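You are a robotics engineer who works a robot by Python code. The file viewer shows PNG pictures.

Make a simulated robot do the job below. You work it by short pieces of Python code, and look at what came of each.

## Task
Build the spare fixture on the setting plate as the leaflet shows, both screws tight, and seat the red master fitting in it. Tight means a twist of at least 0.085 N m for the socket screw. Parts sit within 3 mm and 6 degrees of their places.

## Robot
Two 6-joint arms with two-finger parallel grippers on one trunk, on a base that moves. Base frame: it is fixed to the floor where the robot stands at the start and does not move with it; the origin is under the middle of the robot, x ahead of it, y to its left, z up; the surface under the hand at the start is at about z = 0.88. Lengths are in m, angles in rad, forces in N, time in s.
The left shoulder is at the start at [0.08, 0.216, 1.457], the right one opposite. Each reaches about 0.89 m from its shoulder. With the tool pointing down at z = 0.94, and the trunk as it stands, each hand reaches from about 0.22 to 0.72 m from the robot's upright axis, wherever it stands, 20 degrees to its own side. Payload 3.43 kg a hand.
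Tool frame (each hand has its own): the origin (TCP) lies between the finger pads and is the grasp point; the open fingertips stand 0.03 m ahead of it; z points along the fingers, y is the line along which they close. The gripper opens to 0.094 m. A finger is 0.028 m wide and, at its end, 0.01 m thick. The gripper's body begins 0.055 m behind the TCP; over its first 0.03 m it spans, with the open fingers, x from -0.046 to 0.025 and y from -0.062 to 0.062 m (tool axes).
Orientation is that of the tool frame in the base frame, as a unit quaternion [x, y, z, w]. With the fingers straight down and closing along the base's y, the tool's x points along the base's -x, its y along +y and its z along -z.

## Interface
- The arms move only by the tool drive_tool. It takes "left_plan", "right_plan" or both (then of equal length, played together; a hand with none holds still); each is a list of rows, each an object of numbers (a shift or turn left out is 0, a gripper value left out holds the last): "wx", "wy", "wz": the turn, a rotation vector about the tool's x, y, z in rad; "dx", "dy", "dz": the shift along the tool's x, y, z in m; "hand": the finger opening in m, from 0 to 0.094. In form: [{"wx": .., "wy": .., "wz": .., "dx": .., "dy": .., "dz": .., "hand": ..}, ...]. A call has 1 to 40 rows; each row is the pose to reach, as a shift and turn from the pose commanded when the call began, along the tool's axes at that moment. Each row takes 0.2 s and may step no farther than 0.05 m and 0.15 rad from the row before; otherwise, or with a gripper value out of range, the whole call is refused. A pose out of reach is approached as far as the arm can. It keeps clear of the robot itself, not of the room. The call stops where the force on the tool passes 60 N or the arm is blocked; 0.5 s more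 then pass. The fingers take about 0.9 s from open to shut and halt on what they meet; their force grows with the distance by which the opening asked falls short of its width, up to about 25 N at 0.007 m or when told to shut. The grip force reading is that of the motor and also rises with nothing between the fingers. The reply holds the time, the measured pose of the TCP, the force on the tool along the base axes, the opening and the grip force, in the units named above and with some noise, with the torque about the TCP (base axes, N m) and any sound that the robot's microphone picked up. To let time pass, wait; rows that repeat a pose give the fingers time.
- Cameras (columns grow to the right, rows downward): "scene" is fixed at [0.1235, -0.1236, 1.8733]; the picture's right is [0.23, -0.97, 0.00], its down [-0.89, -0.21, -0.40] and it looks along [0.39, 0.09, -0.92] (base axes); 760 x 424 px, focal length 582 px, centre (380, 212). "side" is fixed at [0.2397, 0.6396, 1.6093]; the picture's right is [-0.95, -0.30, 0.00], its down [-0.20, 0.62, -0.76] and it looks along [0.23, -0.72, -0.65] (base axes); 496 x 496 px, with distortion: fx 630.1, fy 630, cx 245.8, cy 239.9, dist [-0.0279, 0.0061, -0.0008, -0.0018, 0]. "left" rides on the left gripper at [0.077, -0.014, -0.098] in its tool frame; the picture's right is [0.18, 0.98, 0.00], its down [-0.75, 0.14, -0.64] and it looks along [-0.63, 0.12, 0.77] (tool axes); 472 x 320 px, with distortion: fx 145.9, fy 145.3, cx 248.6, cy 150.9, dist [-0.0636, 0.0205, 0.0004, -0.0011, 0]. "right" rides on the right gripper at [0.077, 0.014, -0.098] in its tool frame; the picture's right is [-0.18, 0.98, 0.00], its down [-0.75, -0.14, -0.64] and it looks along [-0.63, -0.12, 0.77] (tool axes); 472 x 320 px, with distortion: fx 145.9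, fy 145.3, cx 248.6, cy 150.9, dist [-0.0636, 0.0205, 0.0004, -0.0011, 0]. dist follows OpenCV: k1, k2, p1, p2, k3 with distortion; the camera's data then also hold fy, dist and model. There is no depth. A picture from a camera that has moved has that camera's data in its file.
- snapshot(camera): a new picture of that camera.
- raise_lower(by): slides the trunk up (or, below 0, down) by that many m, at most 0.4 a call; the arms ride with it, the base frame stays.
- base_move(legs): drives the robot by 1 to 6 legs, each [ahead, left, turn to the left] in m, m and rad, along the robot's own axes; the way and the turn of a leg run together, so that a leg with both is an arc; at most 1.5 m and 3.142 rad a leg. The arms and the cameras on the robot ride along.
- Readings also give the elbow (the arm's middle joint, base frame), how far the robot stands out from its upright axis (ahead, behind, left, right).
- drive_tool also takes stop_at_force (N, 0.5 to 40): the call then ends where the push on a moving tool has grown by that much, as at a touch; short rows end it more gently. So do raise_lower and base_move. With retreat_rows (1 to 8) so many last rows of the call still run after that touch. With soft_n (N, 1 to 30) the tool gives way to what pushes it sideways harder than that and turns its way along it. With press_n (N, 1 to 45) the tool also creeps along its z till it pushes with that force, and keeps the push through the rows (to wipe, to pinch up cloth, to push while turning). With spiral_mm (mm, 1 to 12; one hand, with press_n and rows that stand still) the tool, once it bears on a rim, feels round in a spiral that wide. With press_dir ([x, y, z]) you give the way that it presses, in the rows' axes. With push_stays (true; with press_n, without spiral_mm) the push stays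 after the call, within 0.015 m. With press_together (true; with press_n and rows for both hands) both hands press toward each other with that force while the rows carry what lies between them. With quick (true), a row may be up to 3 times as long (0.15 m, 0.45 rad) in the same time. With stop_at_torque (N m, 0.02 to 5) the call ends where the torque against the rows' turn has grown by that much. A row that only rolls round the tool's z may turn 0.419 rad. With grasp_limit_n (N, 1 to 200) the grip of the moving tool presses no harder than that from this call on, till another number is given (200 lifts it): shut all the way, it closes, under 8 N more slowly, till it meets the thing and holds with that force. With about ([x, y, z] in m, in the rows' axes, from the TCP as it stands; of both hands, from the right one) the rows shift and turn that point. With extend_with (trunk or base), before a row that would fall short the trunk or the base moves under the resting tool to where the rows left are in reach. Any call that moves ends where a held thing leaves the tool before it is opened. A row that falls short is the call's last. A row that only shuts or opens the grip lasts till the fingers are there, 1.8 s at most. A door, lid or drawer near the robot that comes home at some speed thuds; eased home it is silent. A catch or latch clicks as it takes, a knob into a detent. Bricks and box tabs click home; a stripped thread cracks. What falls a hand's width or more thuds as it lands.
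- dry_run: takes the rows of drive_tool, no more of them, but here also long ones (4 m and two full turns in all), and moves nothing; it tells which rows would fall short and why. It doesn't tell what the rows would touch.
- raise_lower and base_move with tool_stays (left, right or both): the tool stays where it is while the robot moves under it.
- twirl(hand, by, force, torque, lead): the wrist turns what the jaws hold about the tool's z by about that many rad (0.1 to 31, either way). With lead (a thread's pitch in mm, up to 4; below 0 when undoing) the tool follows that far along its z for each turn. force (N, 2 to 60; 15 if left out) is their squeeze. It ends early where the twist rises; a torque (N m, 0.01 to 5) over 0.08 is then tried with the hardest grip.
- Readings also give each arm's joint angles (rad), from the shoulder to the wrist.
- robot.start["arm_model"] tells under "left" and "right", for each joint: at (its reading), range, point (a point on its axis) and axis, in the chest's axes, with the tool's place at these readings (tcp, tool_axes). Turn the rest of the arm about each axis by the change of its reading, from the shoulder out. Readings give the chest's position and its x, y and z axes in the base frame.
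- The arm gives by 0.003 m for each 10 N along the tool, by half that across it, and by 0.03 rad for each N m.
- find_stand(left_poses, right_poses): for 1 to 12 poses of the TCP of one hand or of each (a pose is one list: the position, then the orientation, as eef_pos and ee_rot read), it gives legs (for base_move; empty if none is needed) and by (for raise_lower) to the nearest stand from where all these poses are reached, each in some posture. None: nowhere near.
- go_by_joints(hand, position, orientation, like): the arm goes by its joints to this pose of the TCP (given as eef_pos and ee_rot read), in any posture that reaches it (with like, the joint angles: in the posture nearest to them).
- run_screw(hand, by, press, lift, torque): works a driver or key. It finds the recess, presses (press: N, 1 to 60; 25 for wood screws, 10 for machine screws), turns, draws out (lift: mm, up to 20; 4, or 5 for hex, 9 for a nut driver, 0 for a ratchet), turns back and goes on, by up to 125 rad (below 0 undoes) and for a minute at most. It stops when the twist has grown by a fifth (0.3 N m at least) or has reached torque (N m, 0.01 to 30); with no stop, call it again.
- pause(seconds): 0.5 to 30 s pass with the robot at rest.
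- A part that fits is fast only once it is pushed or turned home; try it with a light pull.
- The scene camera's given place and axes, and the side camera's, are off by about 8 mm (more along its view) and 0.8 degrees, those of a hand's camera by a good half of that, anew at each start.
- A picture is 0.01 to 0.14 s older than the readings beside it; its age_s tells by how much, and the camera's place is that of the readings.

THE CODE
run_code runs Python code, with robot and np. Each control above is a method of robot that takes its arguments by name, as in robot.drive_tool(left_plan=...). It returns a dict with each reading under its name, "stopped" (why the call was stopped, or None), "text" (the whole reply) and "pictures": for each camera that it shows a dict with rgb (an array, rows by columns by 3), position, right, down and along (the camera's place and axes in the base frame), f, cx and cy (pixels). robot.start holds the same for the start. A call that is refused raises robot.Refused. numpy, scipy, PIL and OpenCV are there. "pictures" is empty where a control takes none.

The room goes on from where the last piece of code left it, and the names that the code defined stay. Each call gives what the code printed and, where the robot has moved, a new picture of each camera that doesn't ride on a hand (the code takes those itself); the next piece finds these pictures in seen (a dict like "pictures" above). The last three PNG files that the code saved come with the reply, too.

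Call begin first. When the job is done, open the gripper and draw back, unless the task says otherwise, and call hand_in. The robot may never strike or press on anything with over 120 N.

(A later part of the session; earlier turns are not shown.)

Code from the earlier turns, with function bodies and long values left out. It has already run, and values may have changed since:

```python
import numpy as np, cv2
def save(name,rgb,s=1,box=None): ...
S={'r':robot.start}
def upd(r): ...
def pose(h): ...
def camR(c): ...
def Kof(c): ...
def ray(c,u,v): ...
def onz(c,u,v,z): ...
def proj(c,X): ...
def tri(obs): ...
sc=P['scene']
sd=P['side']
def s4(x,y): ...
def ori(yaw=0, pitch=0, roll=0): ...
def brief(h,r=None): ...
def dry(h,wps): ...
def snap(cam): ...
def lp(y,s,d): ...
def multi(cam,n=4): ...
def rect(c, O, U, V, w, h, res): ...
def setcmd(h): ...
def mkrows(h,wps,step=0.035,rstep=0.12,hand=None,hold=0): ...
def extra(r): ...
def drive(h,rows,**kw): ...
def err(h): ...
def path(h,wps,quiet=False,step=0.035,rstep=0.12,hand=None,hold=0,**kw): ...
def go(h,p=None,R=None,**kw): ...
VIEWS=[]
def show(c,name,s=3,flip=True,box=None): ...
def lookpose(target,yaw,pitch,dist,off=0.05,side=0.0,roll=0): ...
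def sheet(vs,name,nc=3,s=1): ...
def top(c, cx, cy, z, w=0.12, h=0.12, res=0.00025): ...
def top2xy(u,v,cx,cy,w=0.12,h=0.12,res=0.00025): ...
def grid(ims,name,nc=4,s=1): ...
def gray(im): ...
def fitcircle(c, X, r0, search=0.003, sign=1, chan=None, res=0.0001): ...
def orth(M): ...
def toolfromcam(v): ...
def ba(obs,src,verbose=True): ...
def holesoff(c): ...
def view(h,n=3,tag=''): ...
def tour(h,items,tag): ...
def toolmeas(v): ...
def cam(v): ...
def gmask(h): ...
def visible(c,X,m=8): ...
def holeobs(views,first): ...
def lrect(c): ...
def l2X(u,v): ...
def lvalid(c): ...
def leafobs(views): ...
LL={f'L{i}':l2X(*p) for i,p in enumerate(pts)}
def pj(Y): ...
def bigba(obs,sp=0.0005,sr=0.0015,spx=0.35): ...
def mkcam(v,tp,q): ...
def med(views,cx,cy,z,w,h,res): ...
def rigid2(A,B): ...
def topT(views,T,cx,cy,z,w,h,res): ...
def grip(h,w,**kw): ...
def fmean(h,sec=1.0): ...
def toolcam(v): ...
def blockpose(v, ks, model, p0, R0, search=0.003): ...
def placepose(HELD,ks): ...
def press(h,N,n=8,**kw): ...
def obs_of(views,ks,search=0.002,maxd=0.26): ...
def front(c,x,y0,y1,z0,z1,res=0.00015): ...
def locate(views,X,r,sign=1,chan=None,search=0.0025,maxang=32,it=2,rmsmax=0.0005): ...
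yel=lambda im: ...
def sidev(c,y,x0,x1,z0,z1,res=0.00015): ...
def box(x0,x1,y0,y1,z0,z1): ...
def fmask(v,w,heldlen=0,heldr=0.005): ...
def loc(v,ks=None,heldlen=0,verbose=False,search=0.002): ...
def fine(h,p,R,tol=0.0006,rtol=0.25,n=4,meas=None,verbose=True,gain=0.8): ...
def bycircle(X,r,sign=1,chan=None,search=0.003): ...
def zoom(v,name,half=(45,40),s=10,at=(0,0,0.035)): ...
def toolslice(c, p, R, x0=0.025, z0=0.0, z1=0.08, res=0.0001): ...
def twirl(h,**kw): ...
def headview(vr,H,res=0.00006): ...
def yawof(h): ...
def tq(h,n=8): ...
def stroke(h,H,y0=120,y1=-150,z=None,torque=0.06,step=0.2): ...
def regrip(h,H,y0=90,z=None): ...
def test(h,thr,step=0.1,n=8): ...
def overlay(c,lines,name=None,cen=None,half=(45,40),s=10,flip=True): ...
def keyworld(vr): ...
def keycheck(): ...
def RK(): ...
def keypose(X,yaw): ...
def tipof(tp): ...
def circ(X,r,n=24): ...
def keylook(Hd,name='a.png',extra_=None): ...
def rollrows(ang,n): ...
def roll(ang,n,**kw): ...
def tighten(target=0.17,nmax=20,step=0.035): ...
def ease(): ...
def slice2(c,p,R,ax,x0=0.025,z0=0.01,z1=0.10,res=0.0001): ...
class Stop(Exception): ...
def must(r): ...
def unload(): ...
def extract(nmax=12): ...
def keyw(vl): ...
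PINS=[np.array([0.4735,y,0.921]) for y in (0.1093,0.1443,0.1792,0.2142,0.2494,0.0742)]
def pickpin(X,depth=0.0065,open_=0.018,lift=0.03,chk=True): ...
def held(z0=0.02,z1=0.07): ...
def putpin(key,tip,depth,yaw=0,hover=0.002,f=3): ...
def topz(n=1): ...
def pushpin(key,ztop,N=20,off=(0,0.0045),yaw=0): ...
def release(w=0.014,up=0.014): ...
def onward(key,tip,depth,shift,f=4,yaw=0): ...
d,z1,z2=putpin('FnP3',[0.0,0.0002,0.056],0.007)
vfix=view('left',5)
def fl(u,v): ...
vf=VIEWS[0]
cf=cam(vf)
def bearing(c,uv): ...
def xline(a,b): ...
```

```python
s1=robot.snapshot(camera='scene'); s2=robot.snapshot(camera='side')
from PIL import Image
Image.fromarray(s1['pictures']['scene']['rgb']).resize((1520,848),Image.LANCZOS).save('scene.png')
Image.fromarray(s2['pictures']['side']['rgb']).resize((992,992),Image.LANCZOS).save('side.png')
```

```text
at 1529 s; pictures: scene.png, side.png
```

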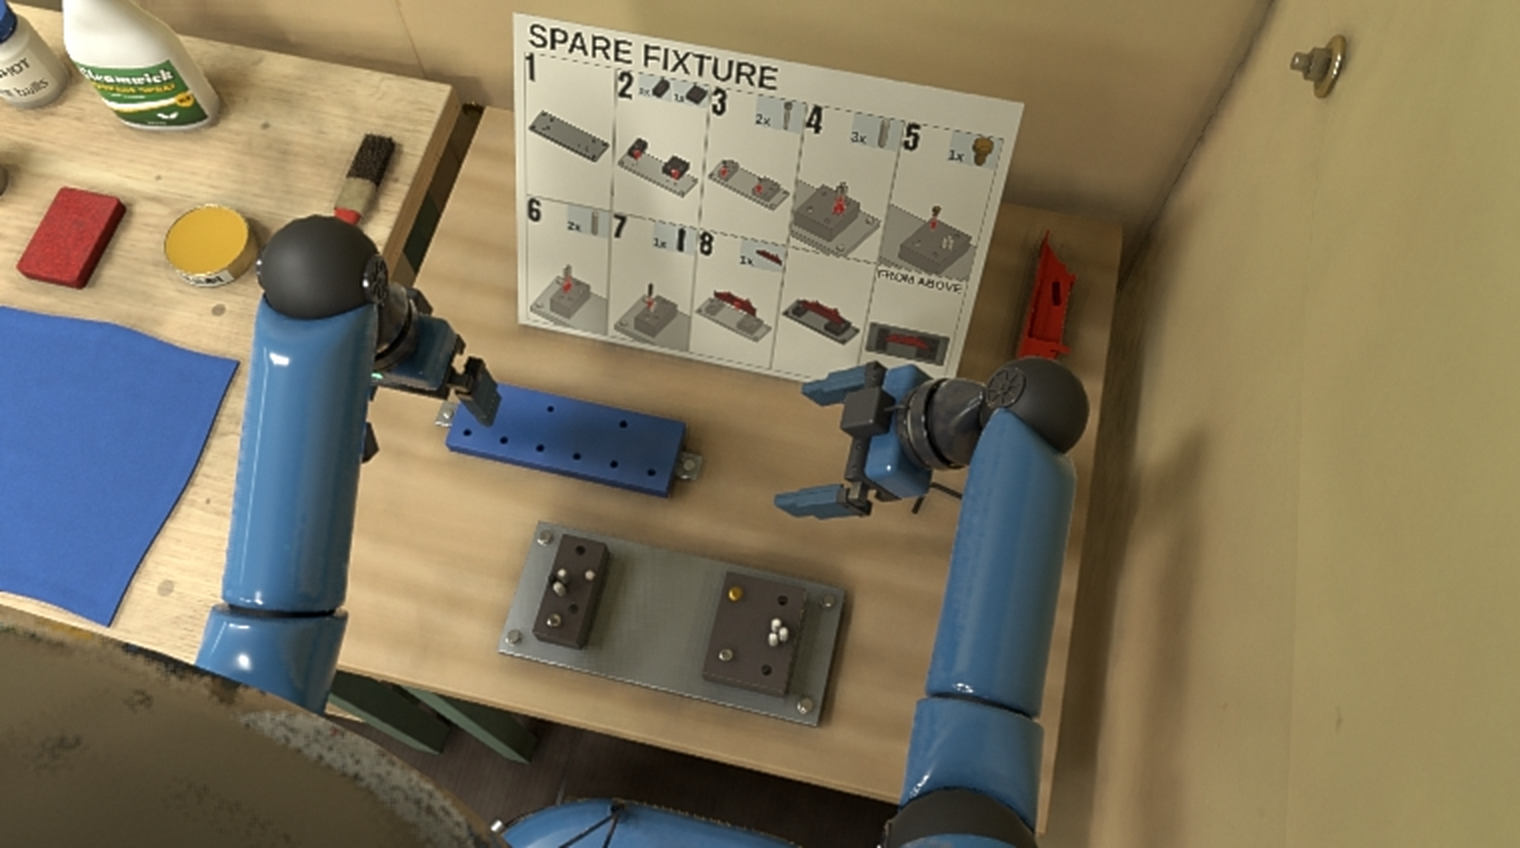

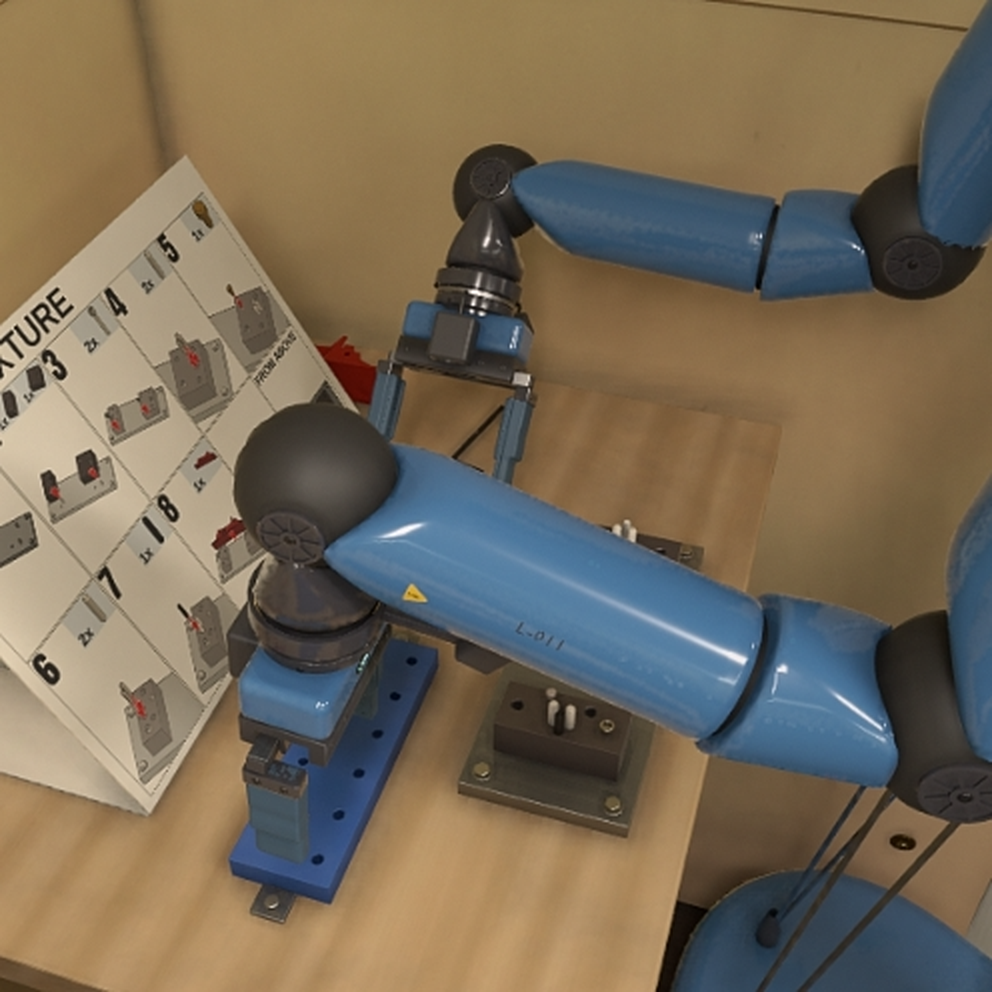

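```python
print([(i,v['tag'],v['hand'],np.round(v['tcp'][0],3).tolist()) for i,v in enumerate(VIEWS[:14])])
wps=[([0.51,-0.16,0.99],ori(90,10)),([0.50,-0.18,1.0],ori(45,15)),([0.52,-0.20,1.0],ori(0,25))]
print(dry('right',wps))
show(VIEWS[0],'v0.png')
```

```text
[(0, 'fit', 'right', [0.62, -0.262, 1.001]), (1, 'key', 'right', [0.551, -0.22, 0.999]), (2, 'nb', 'right', [0.42, -0.2, 0.982]), (3, 'wb', 'right', [0.545, -0.101, 0.974]), (4, 'wb', 'right', [0.53, -0.071, 0.975]), (5, 'wb', 'right', [0.498, -0.063, 0.975]), (6, 'wb', 'right', [0.471, -0.081, 0.984]), (7, 'wb', 'right', [0.506, -0.099, 0.999]), (8, 'wb', 'right', [0.5, -0.102, 1.0]), (9, 'wb', 'right', [0.531, -0.132, 0.974]), (10, 'wb', 'right', [0.499, -0.139, 0.975]), (11, 'wb', 'right', [0.47, -0.12, 0.984]), (12, 'wb', 'right', [0.521, -0.158, 0.981]), (13, 'wb', 'right', [0.562, -0.102, 0.996])]
every row is in reach
at 1529 s; pictures: scene, side, v0.png
```

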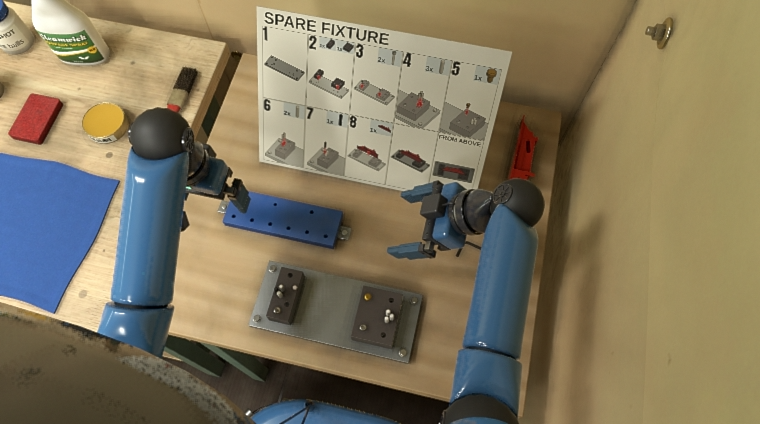

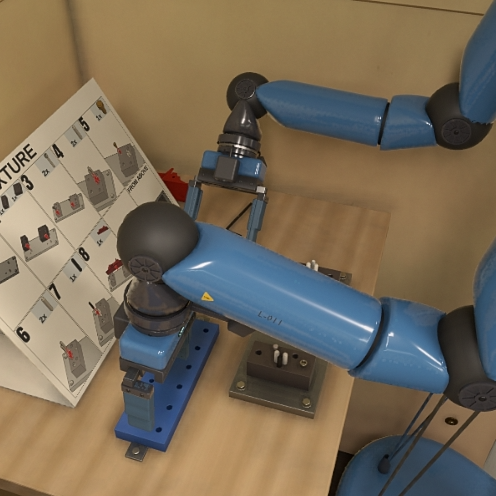

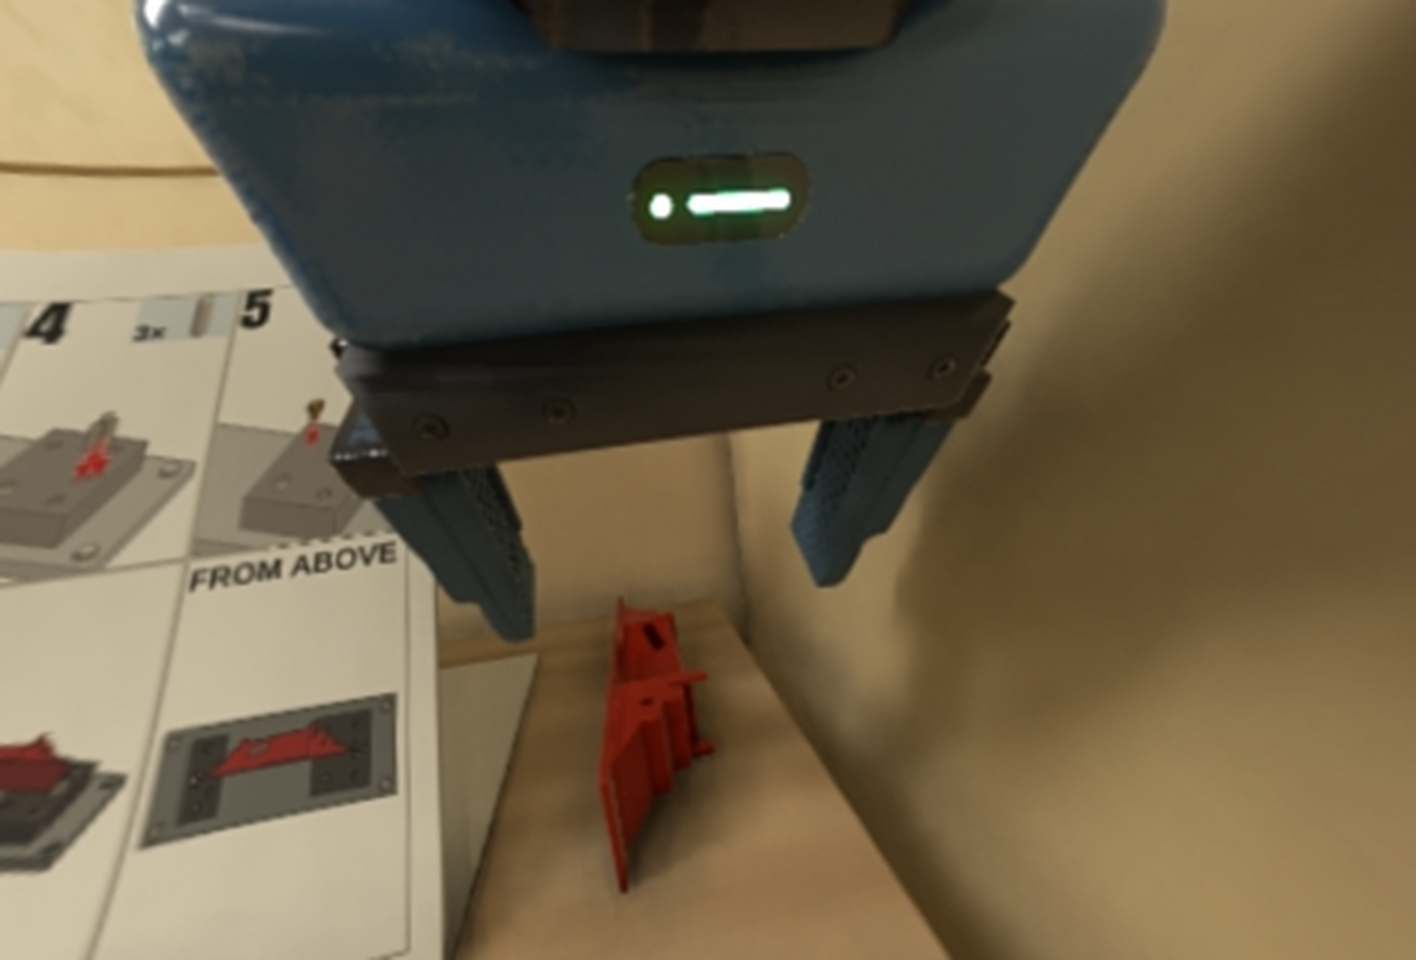

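```python
must(path('right',wps))
L8=[]
for p,R in [([0.56,-0.15,0.975],ori(0,50)),([0.575,-0.13,0.975],ori(0,65)),([0.575,-0.07,0.975],ori(0,65))]:
    t=dry('right',[(p,R)])
    print(t)
    if 'every row' in t:
        must(go('right',p,R,stop_at_force=6)); L8.append(view('right',4,'leaf8'))
sheet(L8,'l8.png',nc=2,s=2)
```

```text
t=1533.1 right p=[ 0.5181 -0.2025  1.0001] z=[ 0.4237 -0.0028 -0.9058] yaw=-0.2 F=[-0.6, 0.2, 0.6] T=[0.0, 0.0, -0.02] w=0.0938 gf=0.1 stop=None
     err mm/deg [-1.9 -2.5  0.1] [-0.06 -0.07 -0.25]
every row is in reach
t=1536.2 right p=[ 0.5579 -0.1522  0.9753] z=[ 0.7666 -0.0052 -0.6421] yaw=-0.6 F=[0.4, 0.2, 0.1] T=[0.03, -0.01, 0.0] w=0.0938 gf=0.1 stop=None
     err mm/deg [-2.1 -2.2  0.3] [ 0.09 -0.05 -0.46]
every row is in reach
t=1538.3 right p=[ 0.5734 -0.1319  0.9748] z=[ 0.907  -0.0028 -0.4212] yaw=-0.1 F=[-0.1, -0.3, -0.2] T=[0.02, 0.01, -0.02] w=0.0938 gf=0.0 stop=None
     err mm/deg [-1.6 -1.9 -0.2] [-0.04 -0.09 -0.16]
every row is in reach
t=1541.6 right p=[ 0.575  -0.0723  0.9728] z=[ 0.9062 -0.0072 -0.4227] yaw=-0.0 F=[0.2, -0.5, -0.6] T=[-0.05, -0.05, 0.03] w=0.0938 gf=0.0 stop=None
     err mm/deg [ 0.  -2.3 -2.2] [-0.17  0.   -0.38]
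at 1542 s; pictures: scene, side, l8.png
```

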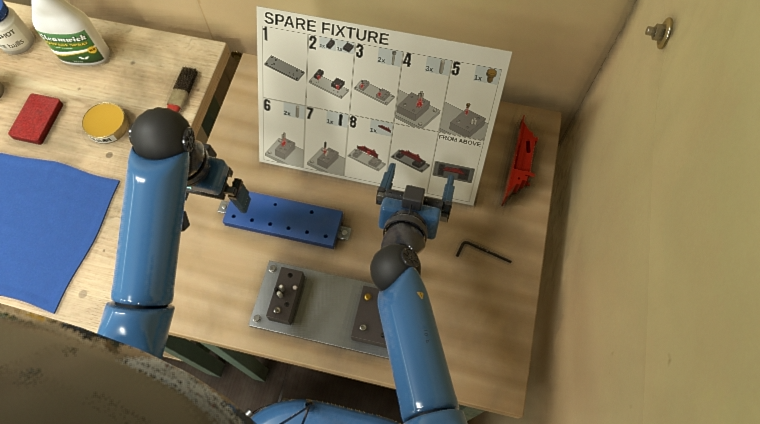

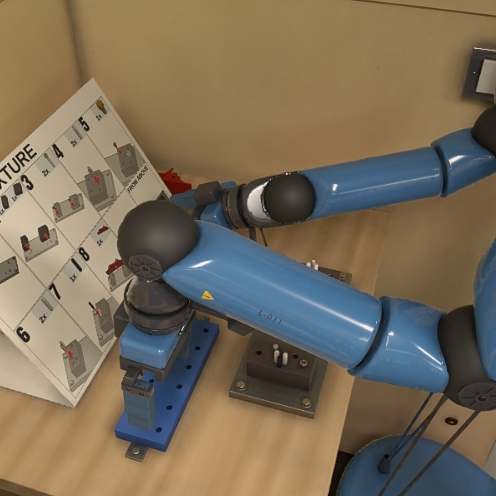

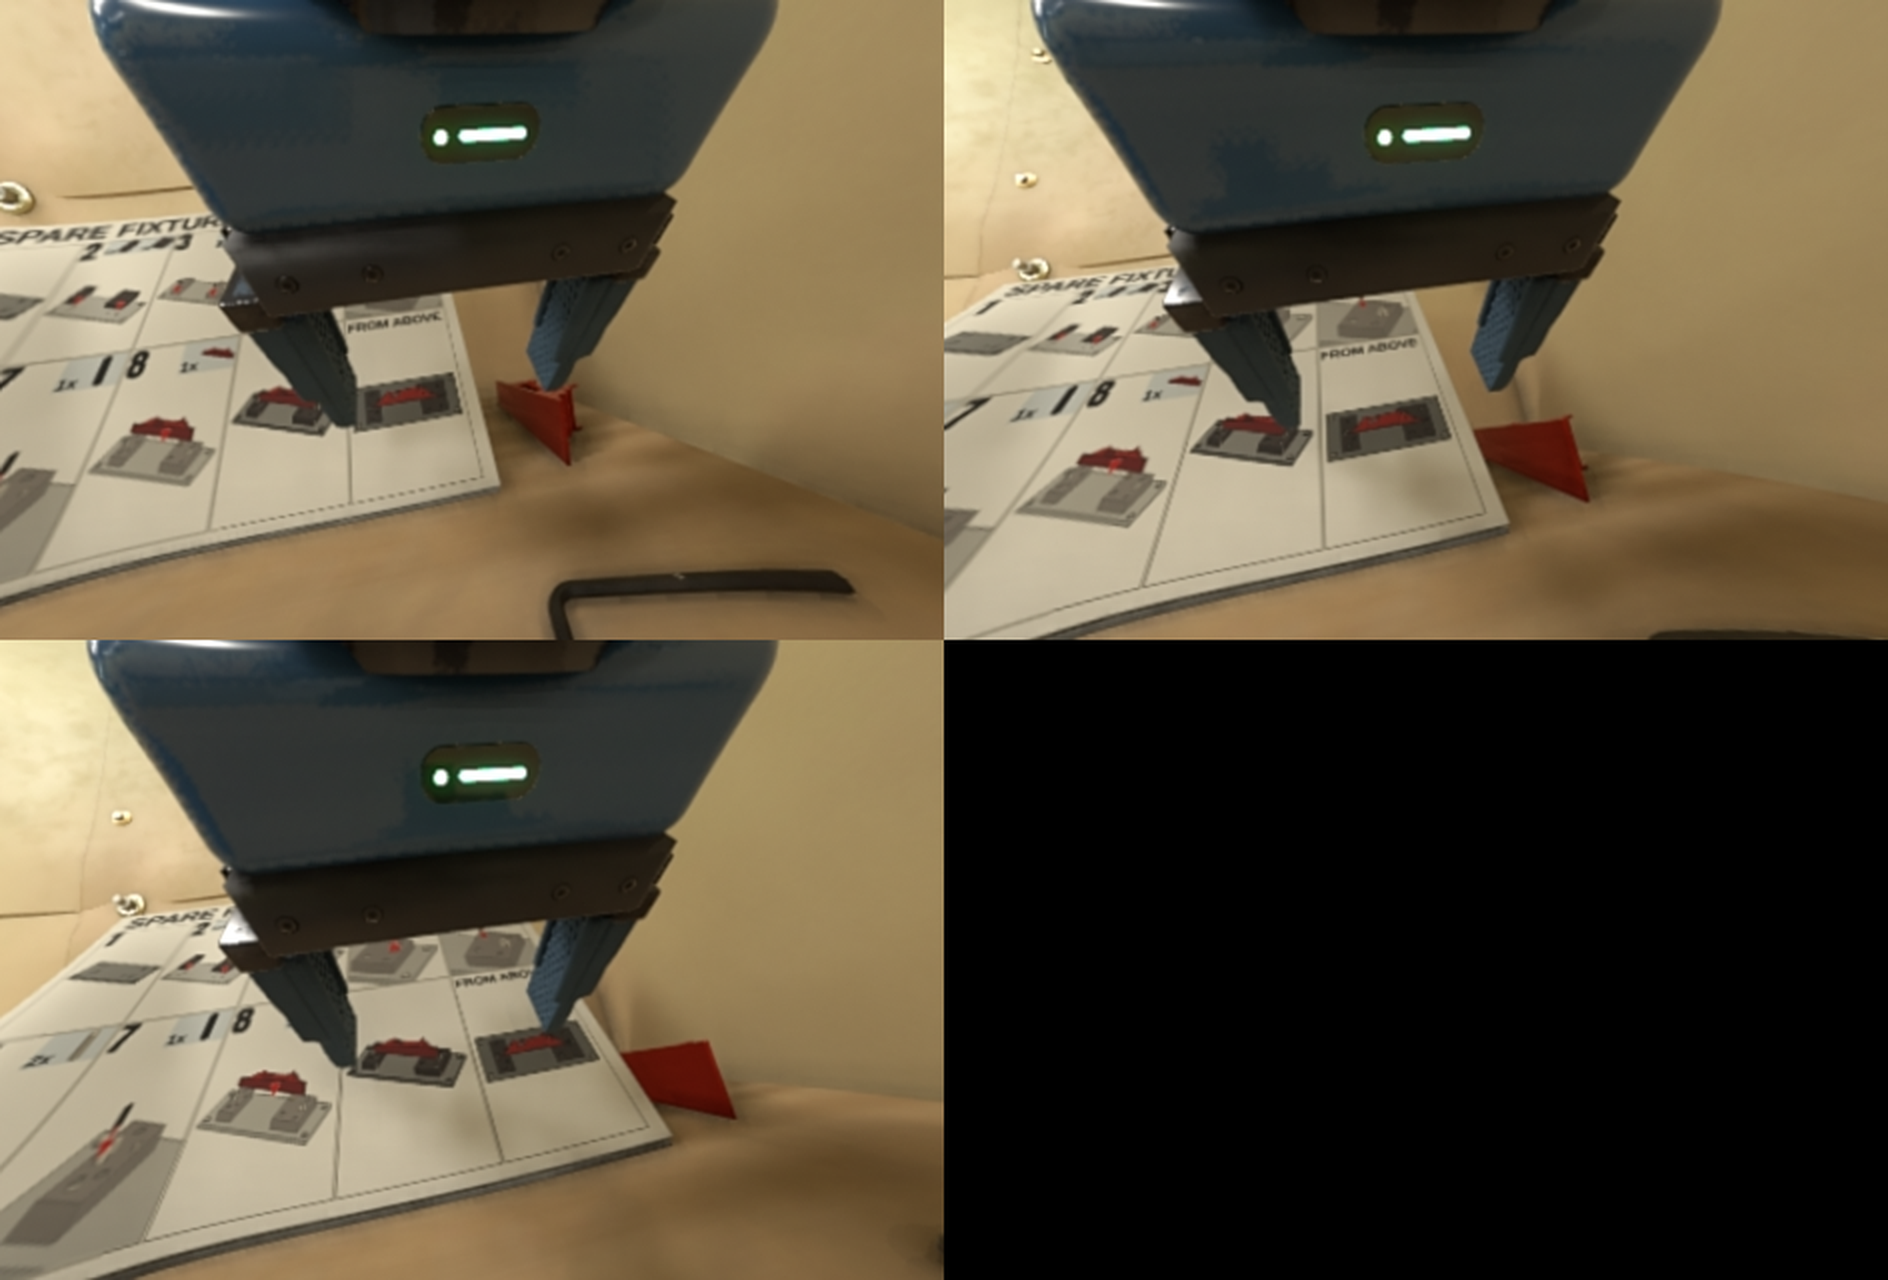

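```python
print({k:v for k,v in S['r'].items() if 'elbow' in k})
must(go('right',[0.54,-0.12,0.99],ori(0,45),quiet=True))
FV=[]
for p,R in [([0.55,-0.20,0.99],ori(-5,35)),([0.58,-0.265,0.985],ori(0,35)),([0.60,-0.27,1.02],ori(0,20)),([0.62,-0.272,1.02],ori(0,10))]:
    t=dry('right',[(p,R)])
    print(t)
    if 'every row' in t:
        must(go('right',p,R,stop_at_force=5)); FV.append(view('right',4,'fit2')); print({k:v for k,v in S['r'].items() if 'right_elbow' in k})
sheet(FV,'fv.png',nc=2,s=2)
```

```text
{'left_elbow': [0.1345, 0.2207, 1.1426], 'right_elbow': [0.1061, -0.2032, 1.1432]}
every row is in reach
t=1546.9 right p=[ 0.5495 -0.2015  0.9895] z=[ 0.572  -0.0512 -0.8186] yaw=-5.3 F=[0.3, -0.3, -0.1] T=[-0.02, -0.02, 0.01] w=0.0938 gf=0.0 stop=None
     err mm/deg [-0.5 -1.5 -0.5] [ 0.09 -0.06 -0.26]
{'right_elbow': [0.1138, -0.2154, 1.1407]}
every row is in reach
t=1550.7 right p=[ 0.5797 -0.2693  0.9824] z=[ 0.5723  0.0026 -0.82  ] yaw=-0.4 F=[0.2, 0.6, 0.2] T=[0.05, -0.02, -0.01] w=0.0938 gf=0.0 stop=None
     err mm/deg [-0.3 -4.3 -2.6] [ 0.29  0.09 -0.15]
{'right_elbow': [0.1475, -0.2237, 1.1452]}
every row is in reach
t=1553.3 right p=[ 0.5977 -0.2719  1.019 ] z=[ 0.3426  0.0029 -0.9395] yaw=-0.4 F=[-0.3, -0.2, 0.1] T=[0.03, 0.03, -0.02] w=0.0938 gf=0.1 stop=None
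     err mm/deg [-2.3 -1.9 -1. ] [ 0.29 -0.04 -0.3 ]
{'right_elbow': [0.213, -0.2311, 1.1661]}
every row is in reach
t=1555.1 right p=[ 0.6189 -0.275   1.0212] z=[ 0.1714  0.0016 -0.9852] yaw=-0.2 F=[-0.1, -0.1, 0.1] T=[0.02, -0.02, 0.04] w=0.0938 gf=0.1 stop=None
     err mm/deg [-1.1 -3.   1.2] [ 0.13  0.13 -0.22]
{'right_elbow': [0.2656, -0.2378, 1.1918]}
at 1556 s; pictures: scene, side, fv.png
```

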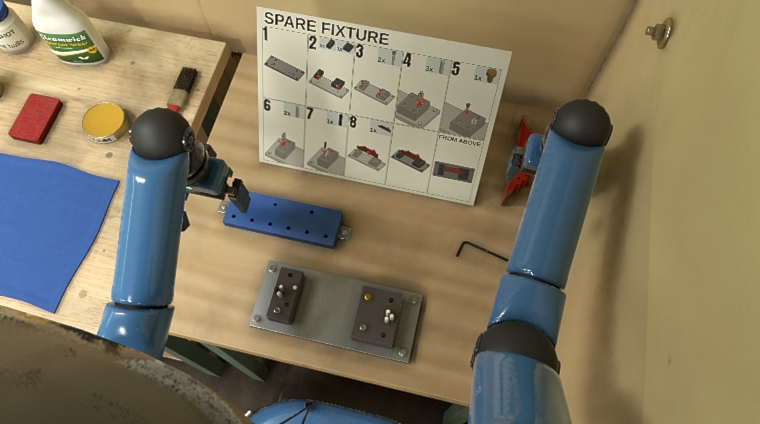

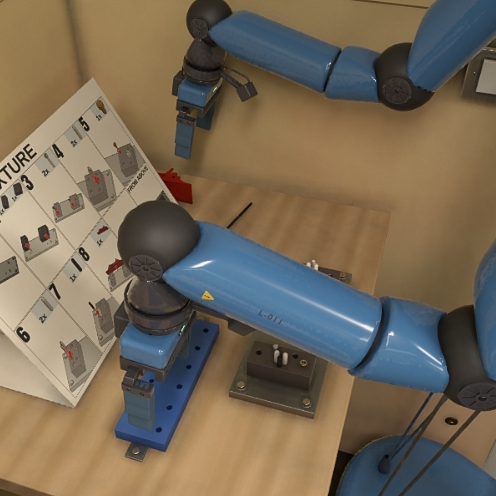

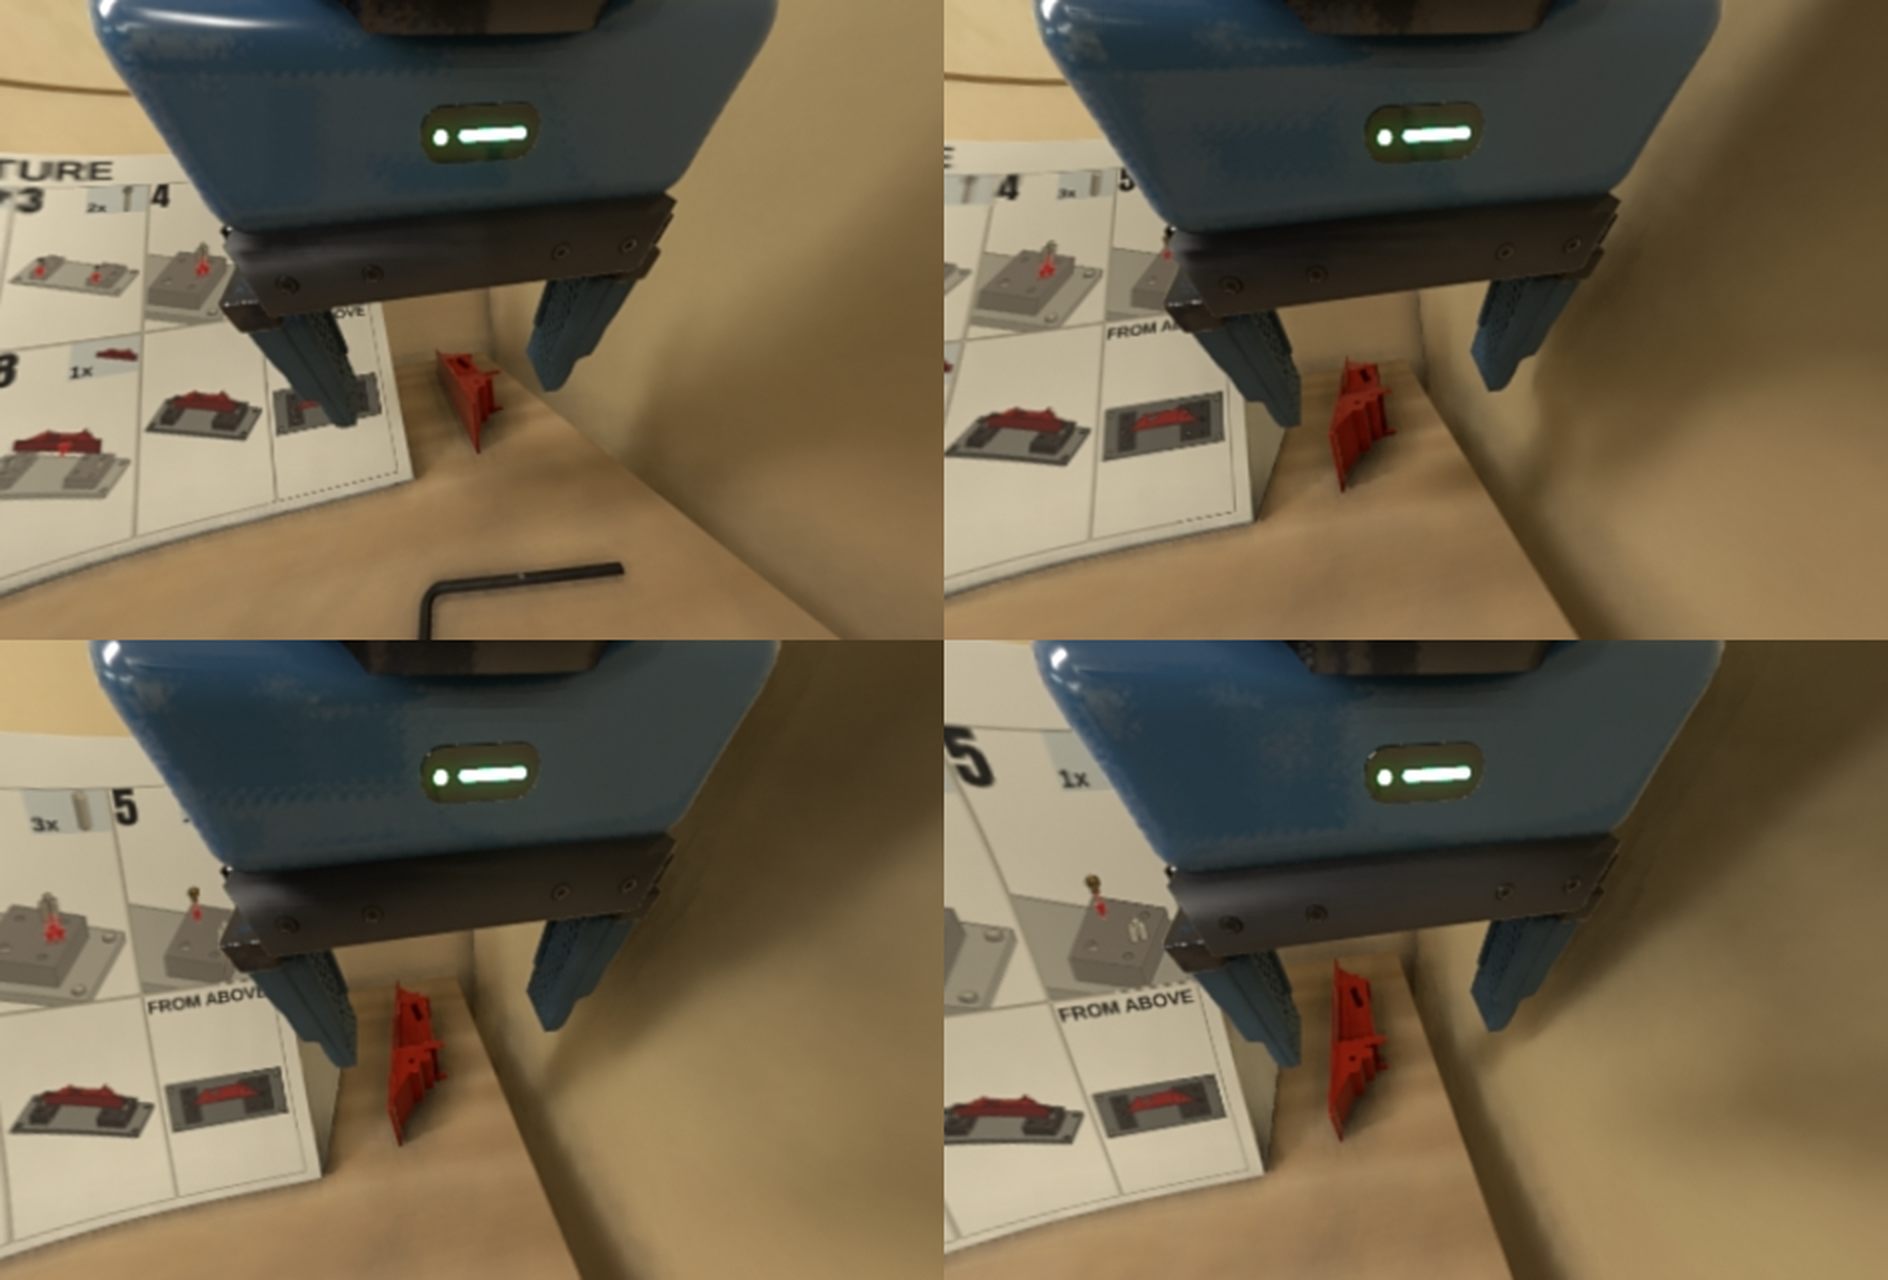

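```python
ims=[]
for v in FV+[VIEWS[0]]+L8[:1]:
    c=cam(v)
    a=overlay(c,[],None,cen=[0.70,-0.255,0.90],half=(32,55),s=8) if False else None
    u,w=proj(c,[0.69,-0.255,0.90])[0]; u=int(u); w=int(w)
    crop=v['rgb'][w-55:w+55,u-35:u+35][::-1,::-1]
    g=(np.clip(crop/255.*1.5,0,1)**0.8*255).astype(np.uint8)
    ims.append(cv2.resize(g,None,fx=8,fy=8,interpolation=cv2.INTER_CUBIC)); print(u,w,np.round(c['position'],3))
grid(ims,'fz.png',nc=3)
```

```text
234 126 [ 0.428 -0.175  1.031]
259 117 [ 0.457 -0.252  1.024]
261 114 [ 0.49  -0.257  1.09 ]
262 119 [ 0.525 -0.258  1.109]
251 87 [ 0.496 -0.247  1.031]
197 116 [ 0.429 -0.136  0.983]
at 1556 s; pictures: fz.png
```

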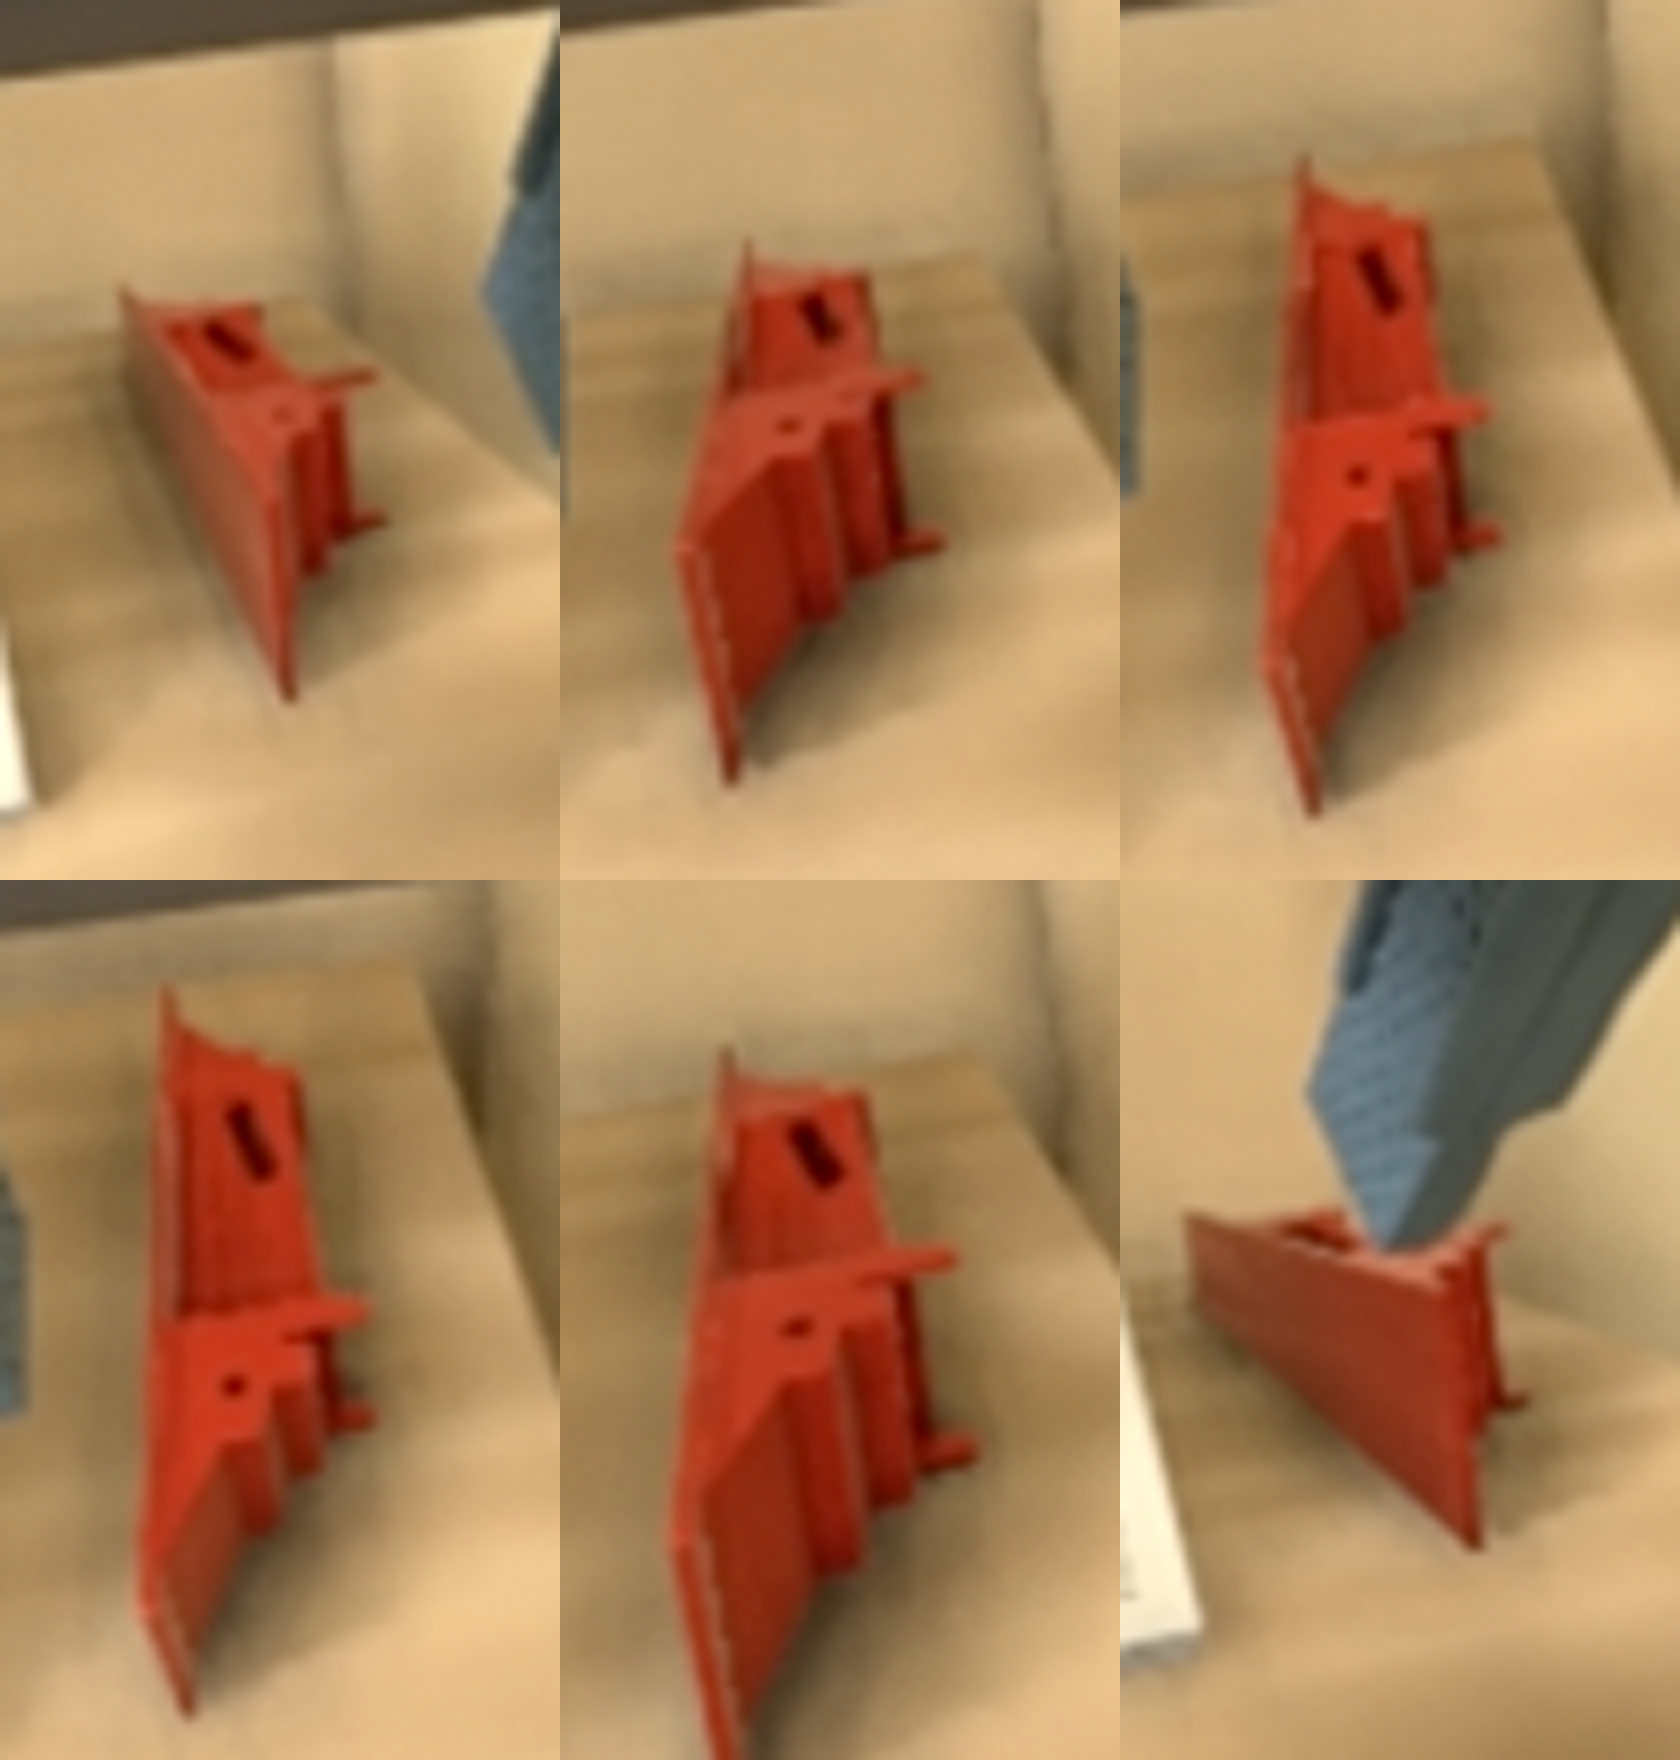

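```python
FVs=FV+[VIEWS[0]]+L8[:1]
FC=[cam(v) for v in FVs]
cen_=[tuple(int(x) for x in proj(c,[0.69,-0.255,0.90])[0]) for c in FC]
def t2o(i,X,Y):
    X=X-560*(i%3); Y=Y-880*(i//3); u,w=cen_[i]
    return u-35+69-((X+.5)/8-.5), w-55+109-((Y+.5)/8-.5)
pts={'A':{0:(290,700),1:(732,786),2:(1314,818),3:(188,1718),5:(1476,1550)},
'B':{0:(275,497),1:(688,548),2:(1272,662),3:(149,1608),4:(686,1545),5:(1450,1292)},
'C':{0:(124,287),1:(749,241),2:(1304,153),3:(168,985),4:(729,1047),5:(1189,1213)},
'hole':{0:(283,413),1:(789,426),2:(1358,474),3:(234,1385),4:(797,1327)},
'spT':{0:(378,375),1:(923,378),2:(1489,411),3:(370,1309),4:(958,1256),5:(1510,1229)},
'spB':{0:(386,519),1:(945,543),2:(1502,536),3:(376,1416),4:(977,1450),5:(1529,1400)},
'G':{0:(262,308),1:(868,275),2:(1426,222),3:(299,1074),4:(865,1096)},
'winN':{0:(247,360),1:(832,338),2:(1392,310),3:(266,1176),4:(832,1183)},
'winF':{0:(212,324),1:(812,293),2:(1369,250),3:(236,1105),4:(802,1123)},
}
FP={}
for k,d in pts.items():
    X,res=tri([(FC[i],*t2o(i,*xy)) for i,xy in d.items()]); FP[k]=X; print(k,np.round(X,4),np.abs(res).max())
show(FV[3],'a.png'); show(FV[0],'b.png')
```

```text
A [ 0.6134 -0.2294  0.8808] 0.4
B [ 0.6136 -0.2303  0.9257] 0.7
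C [ 0.8026 -0.2407  0.9104] 0.5
hole [ 0.6571 -0.247   0.9205] 0.4
spT [ 0.6688 -0.2752  0.9199] 0.8
spB [ 0.6694 -0.275   0.8807] 0.5
G [ 0.7532 -0.2723  0.9117] 0.9
winN [ 0.7239 -0.2592  0.9072] 0.4
winF [ 0.7456 -0.2556  0.9117] 0.5
at 1556 s; pictures: a.png, b.png
```

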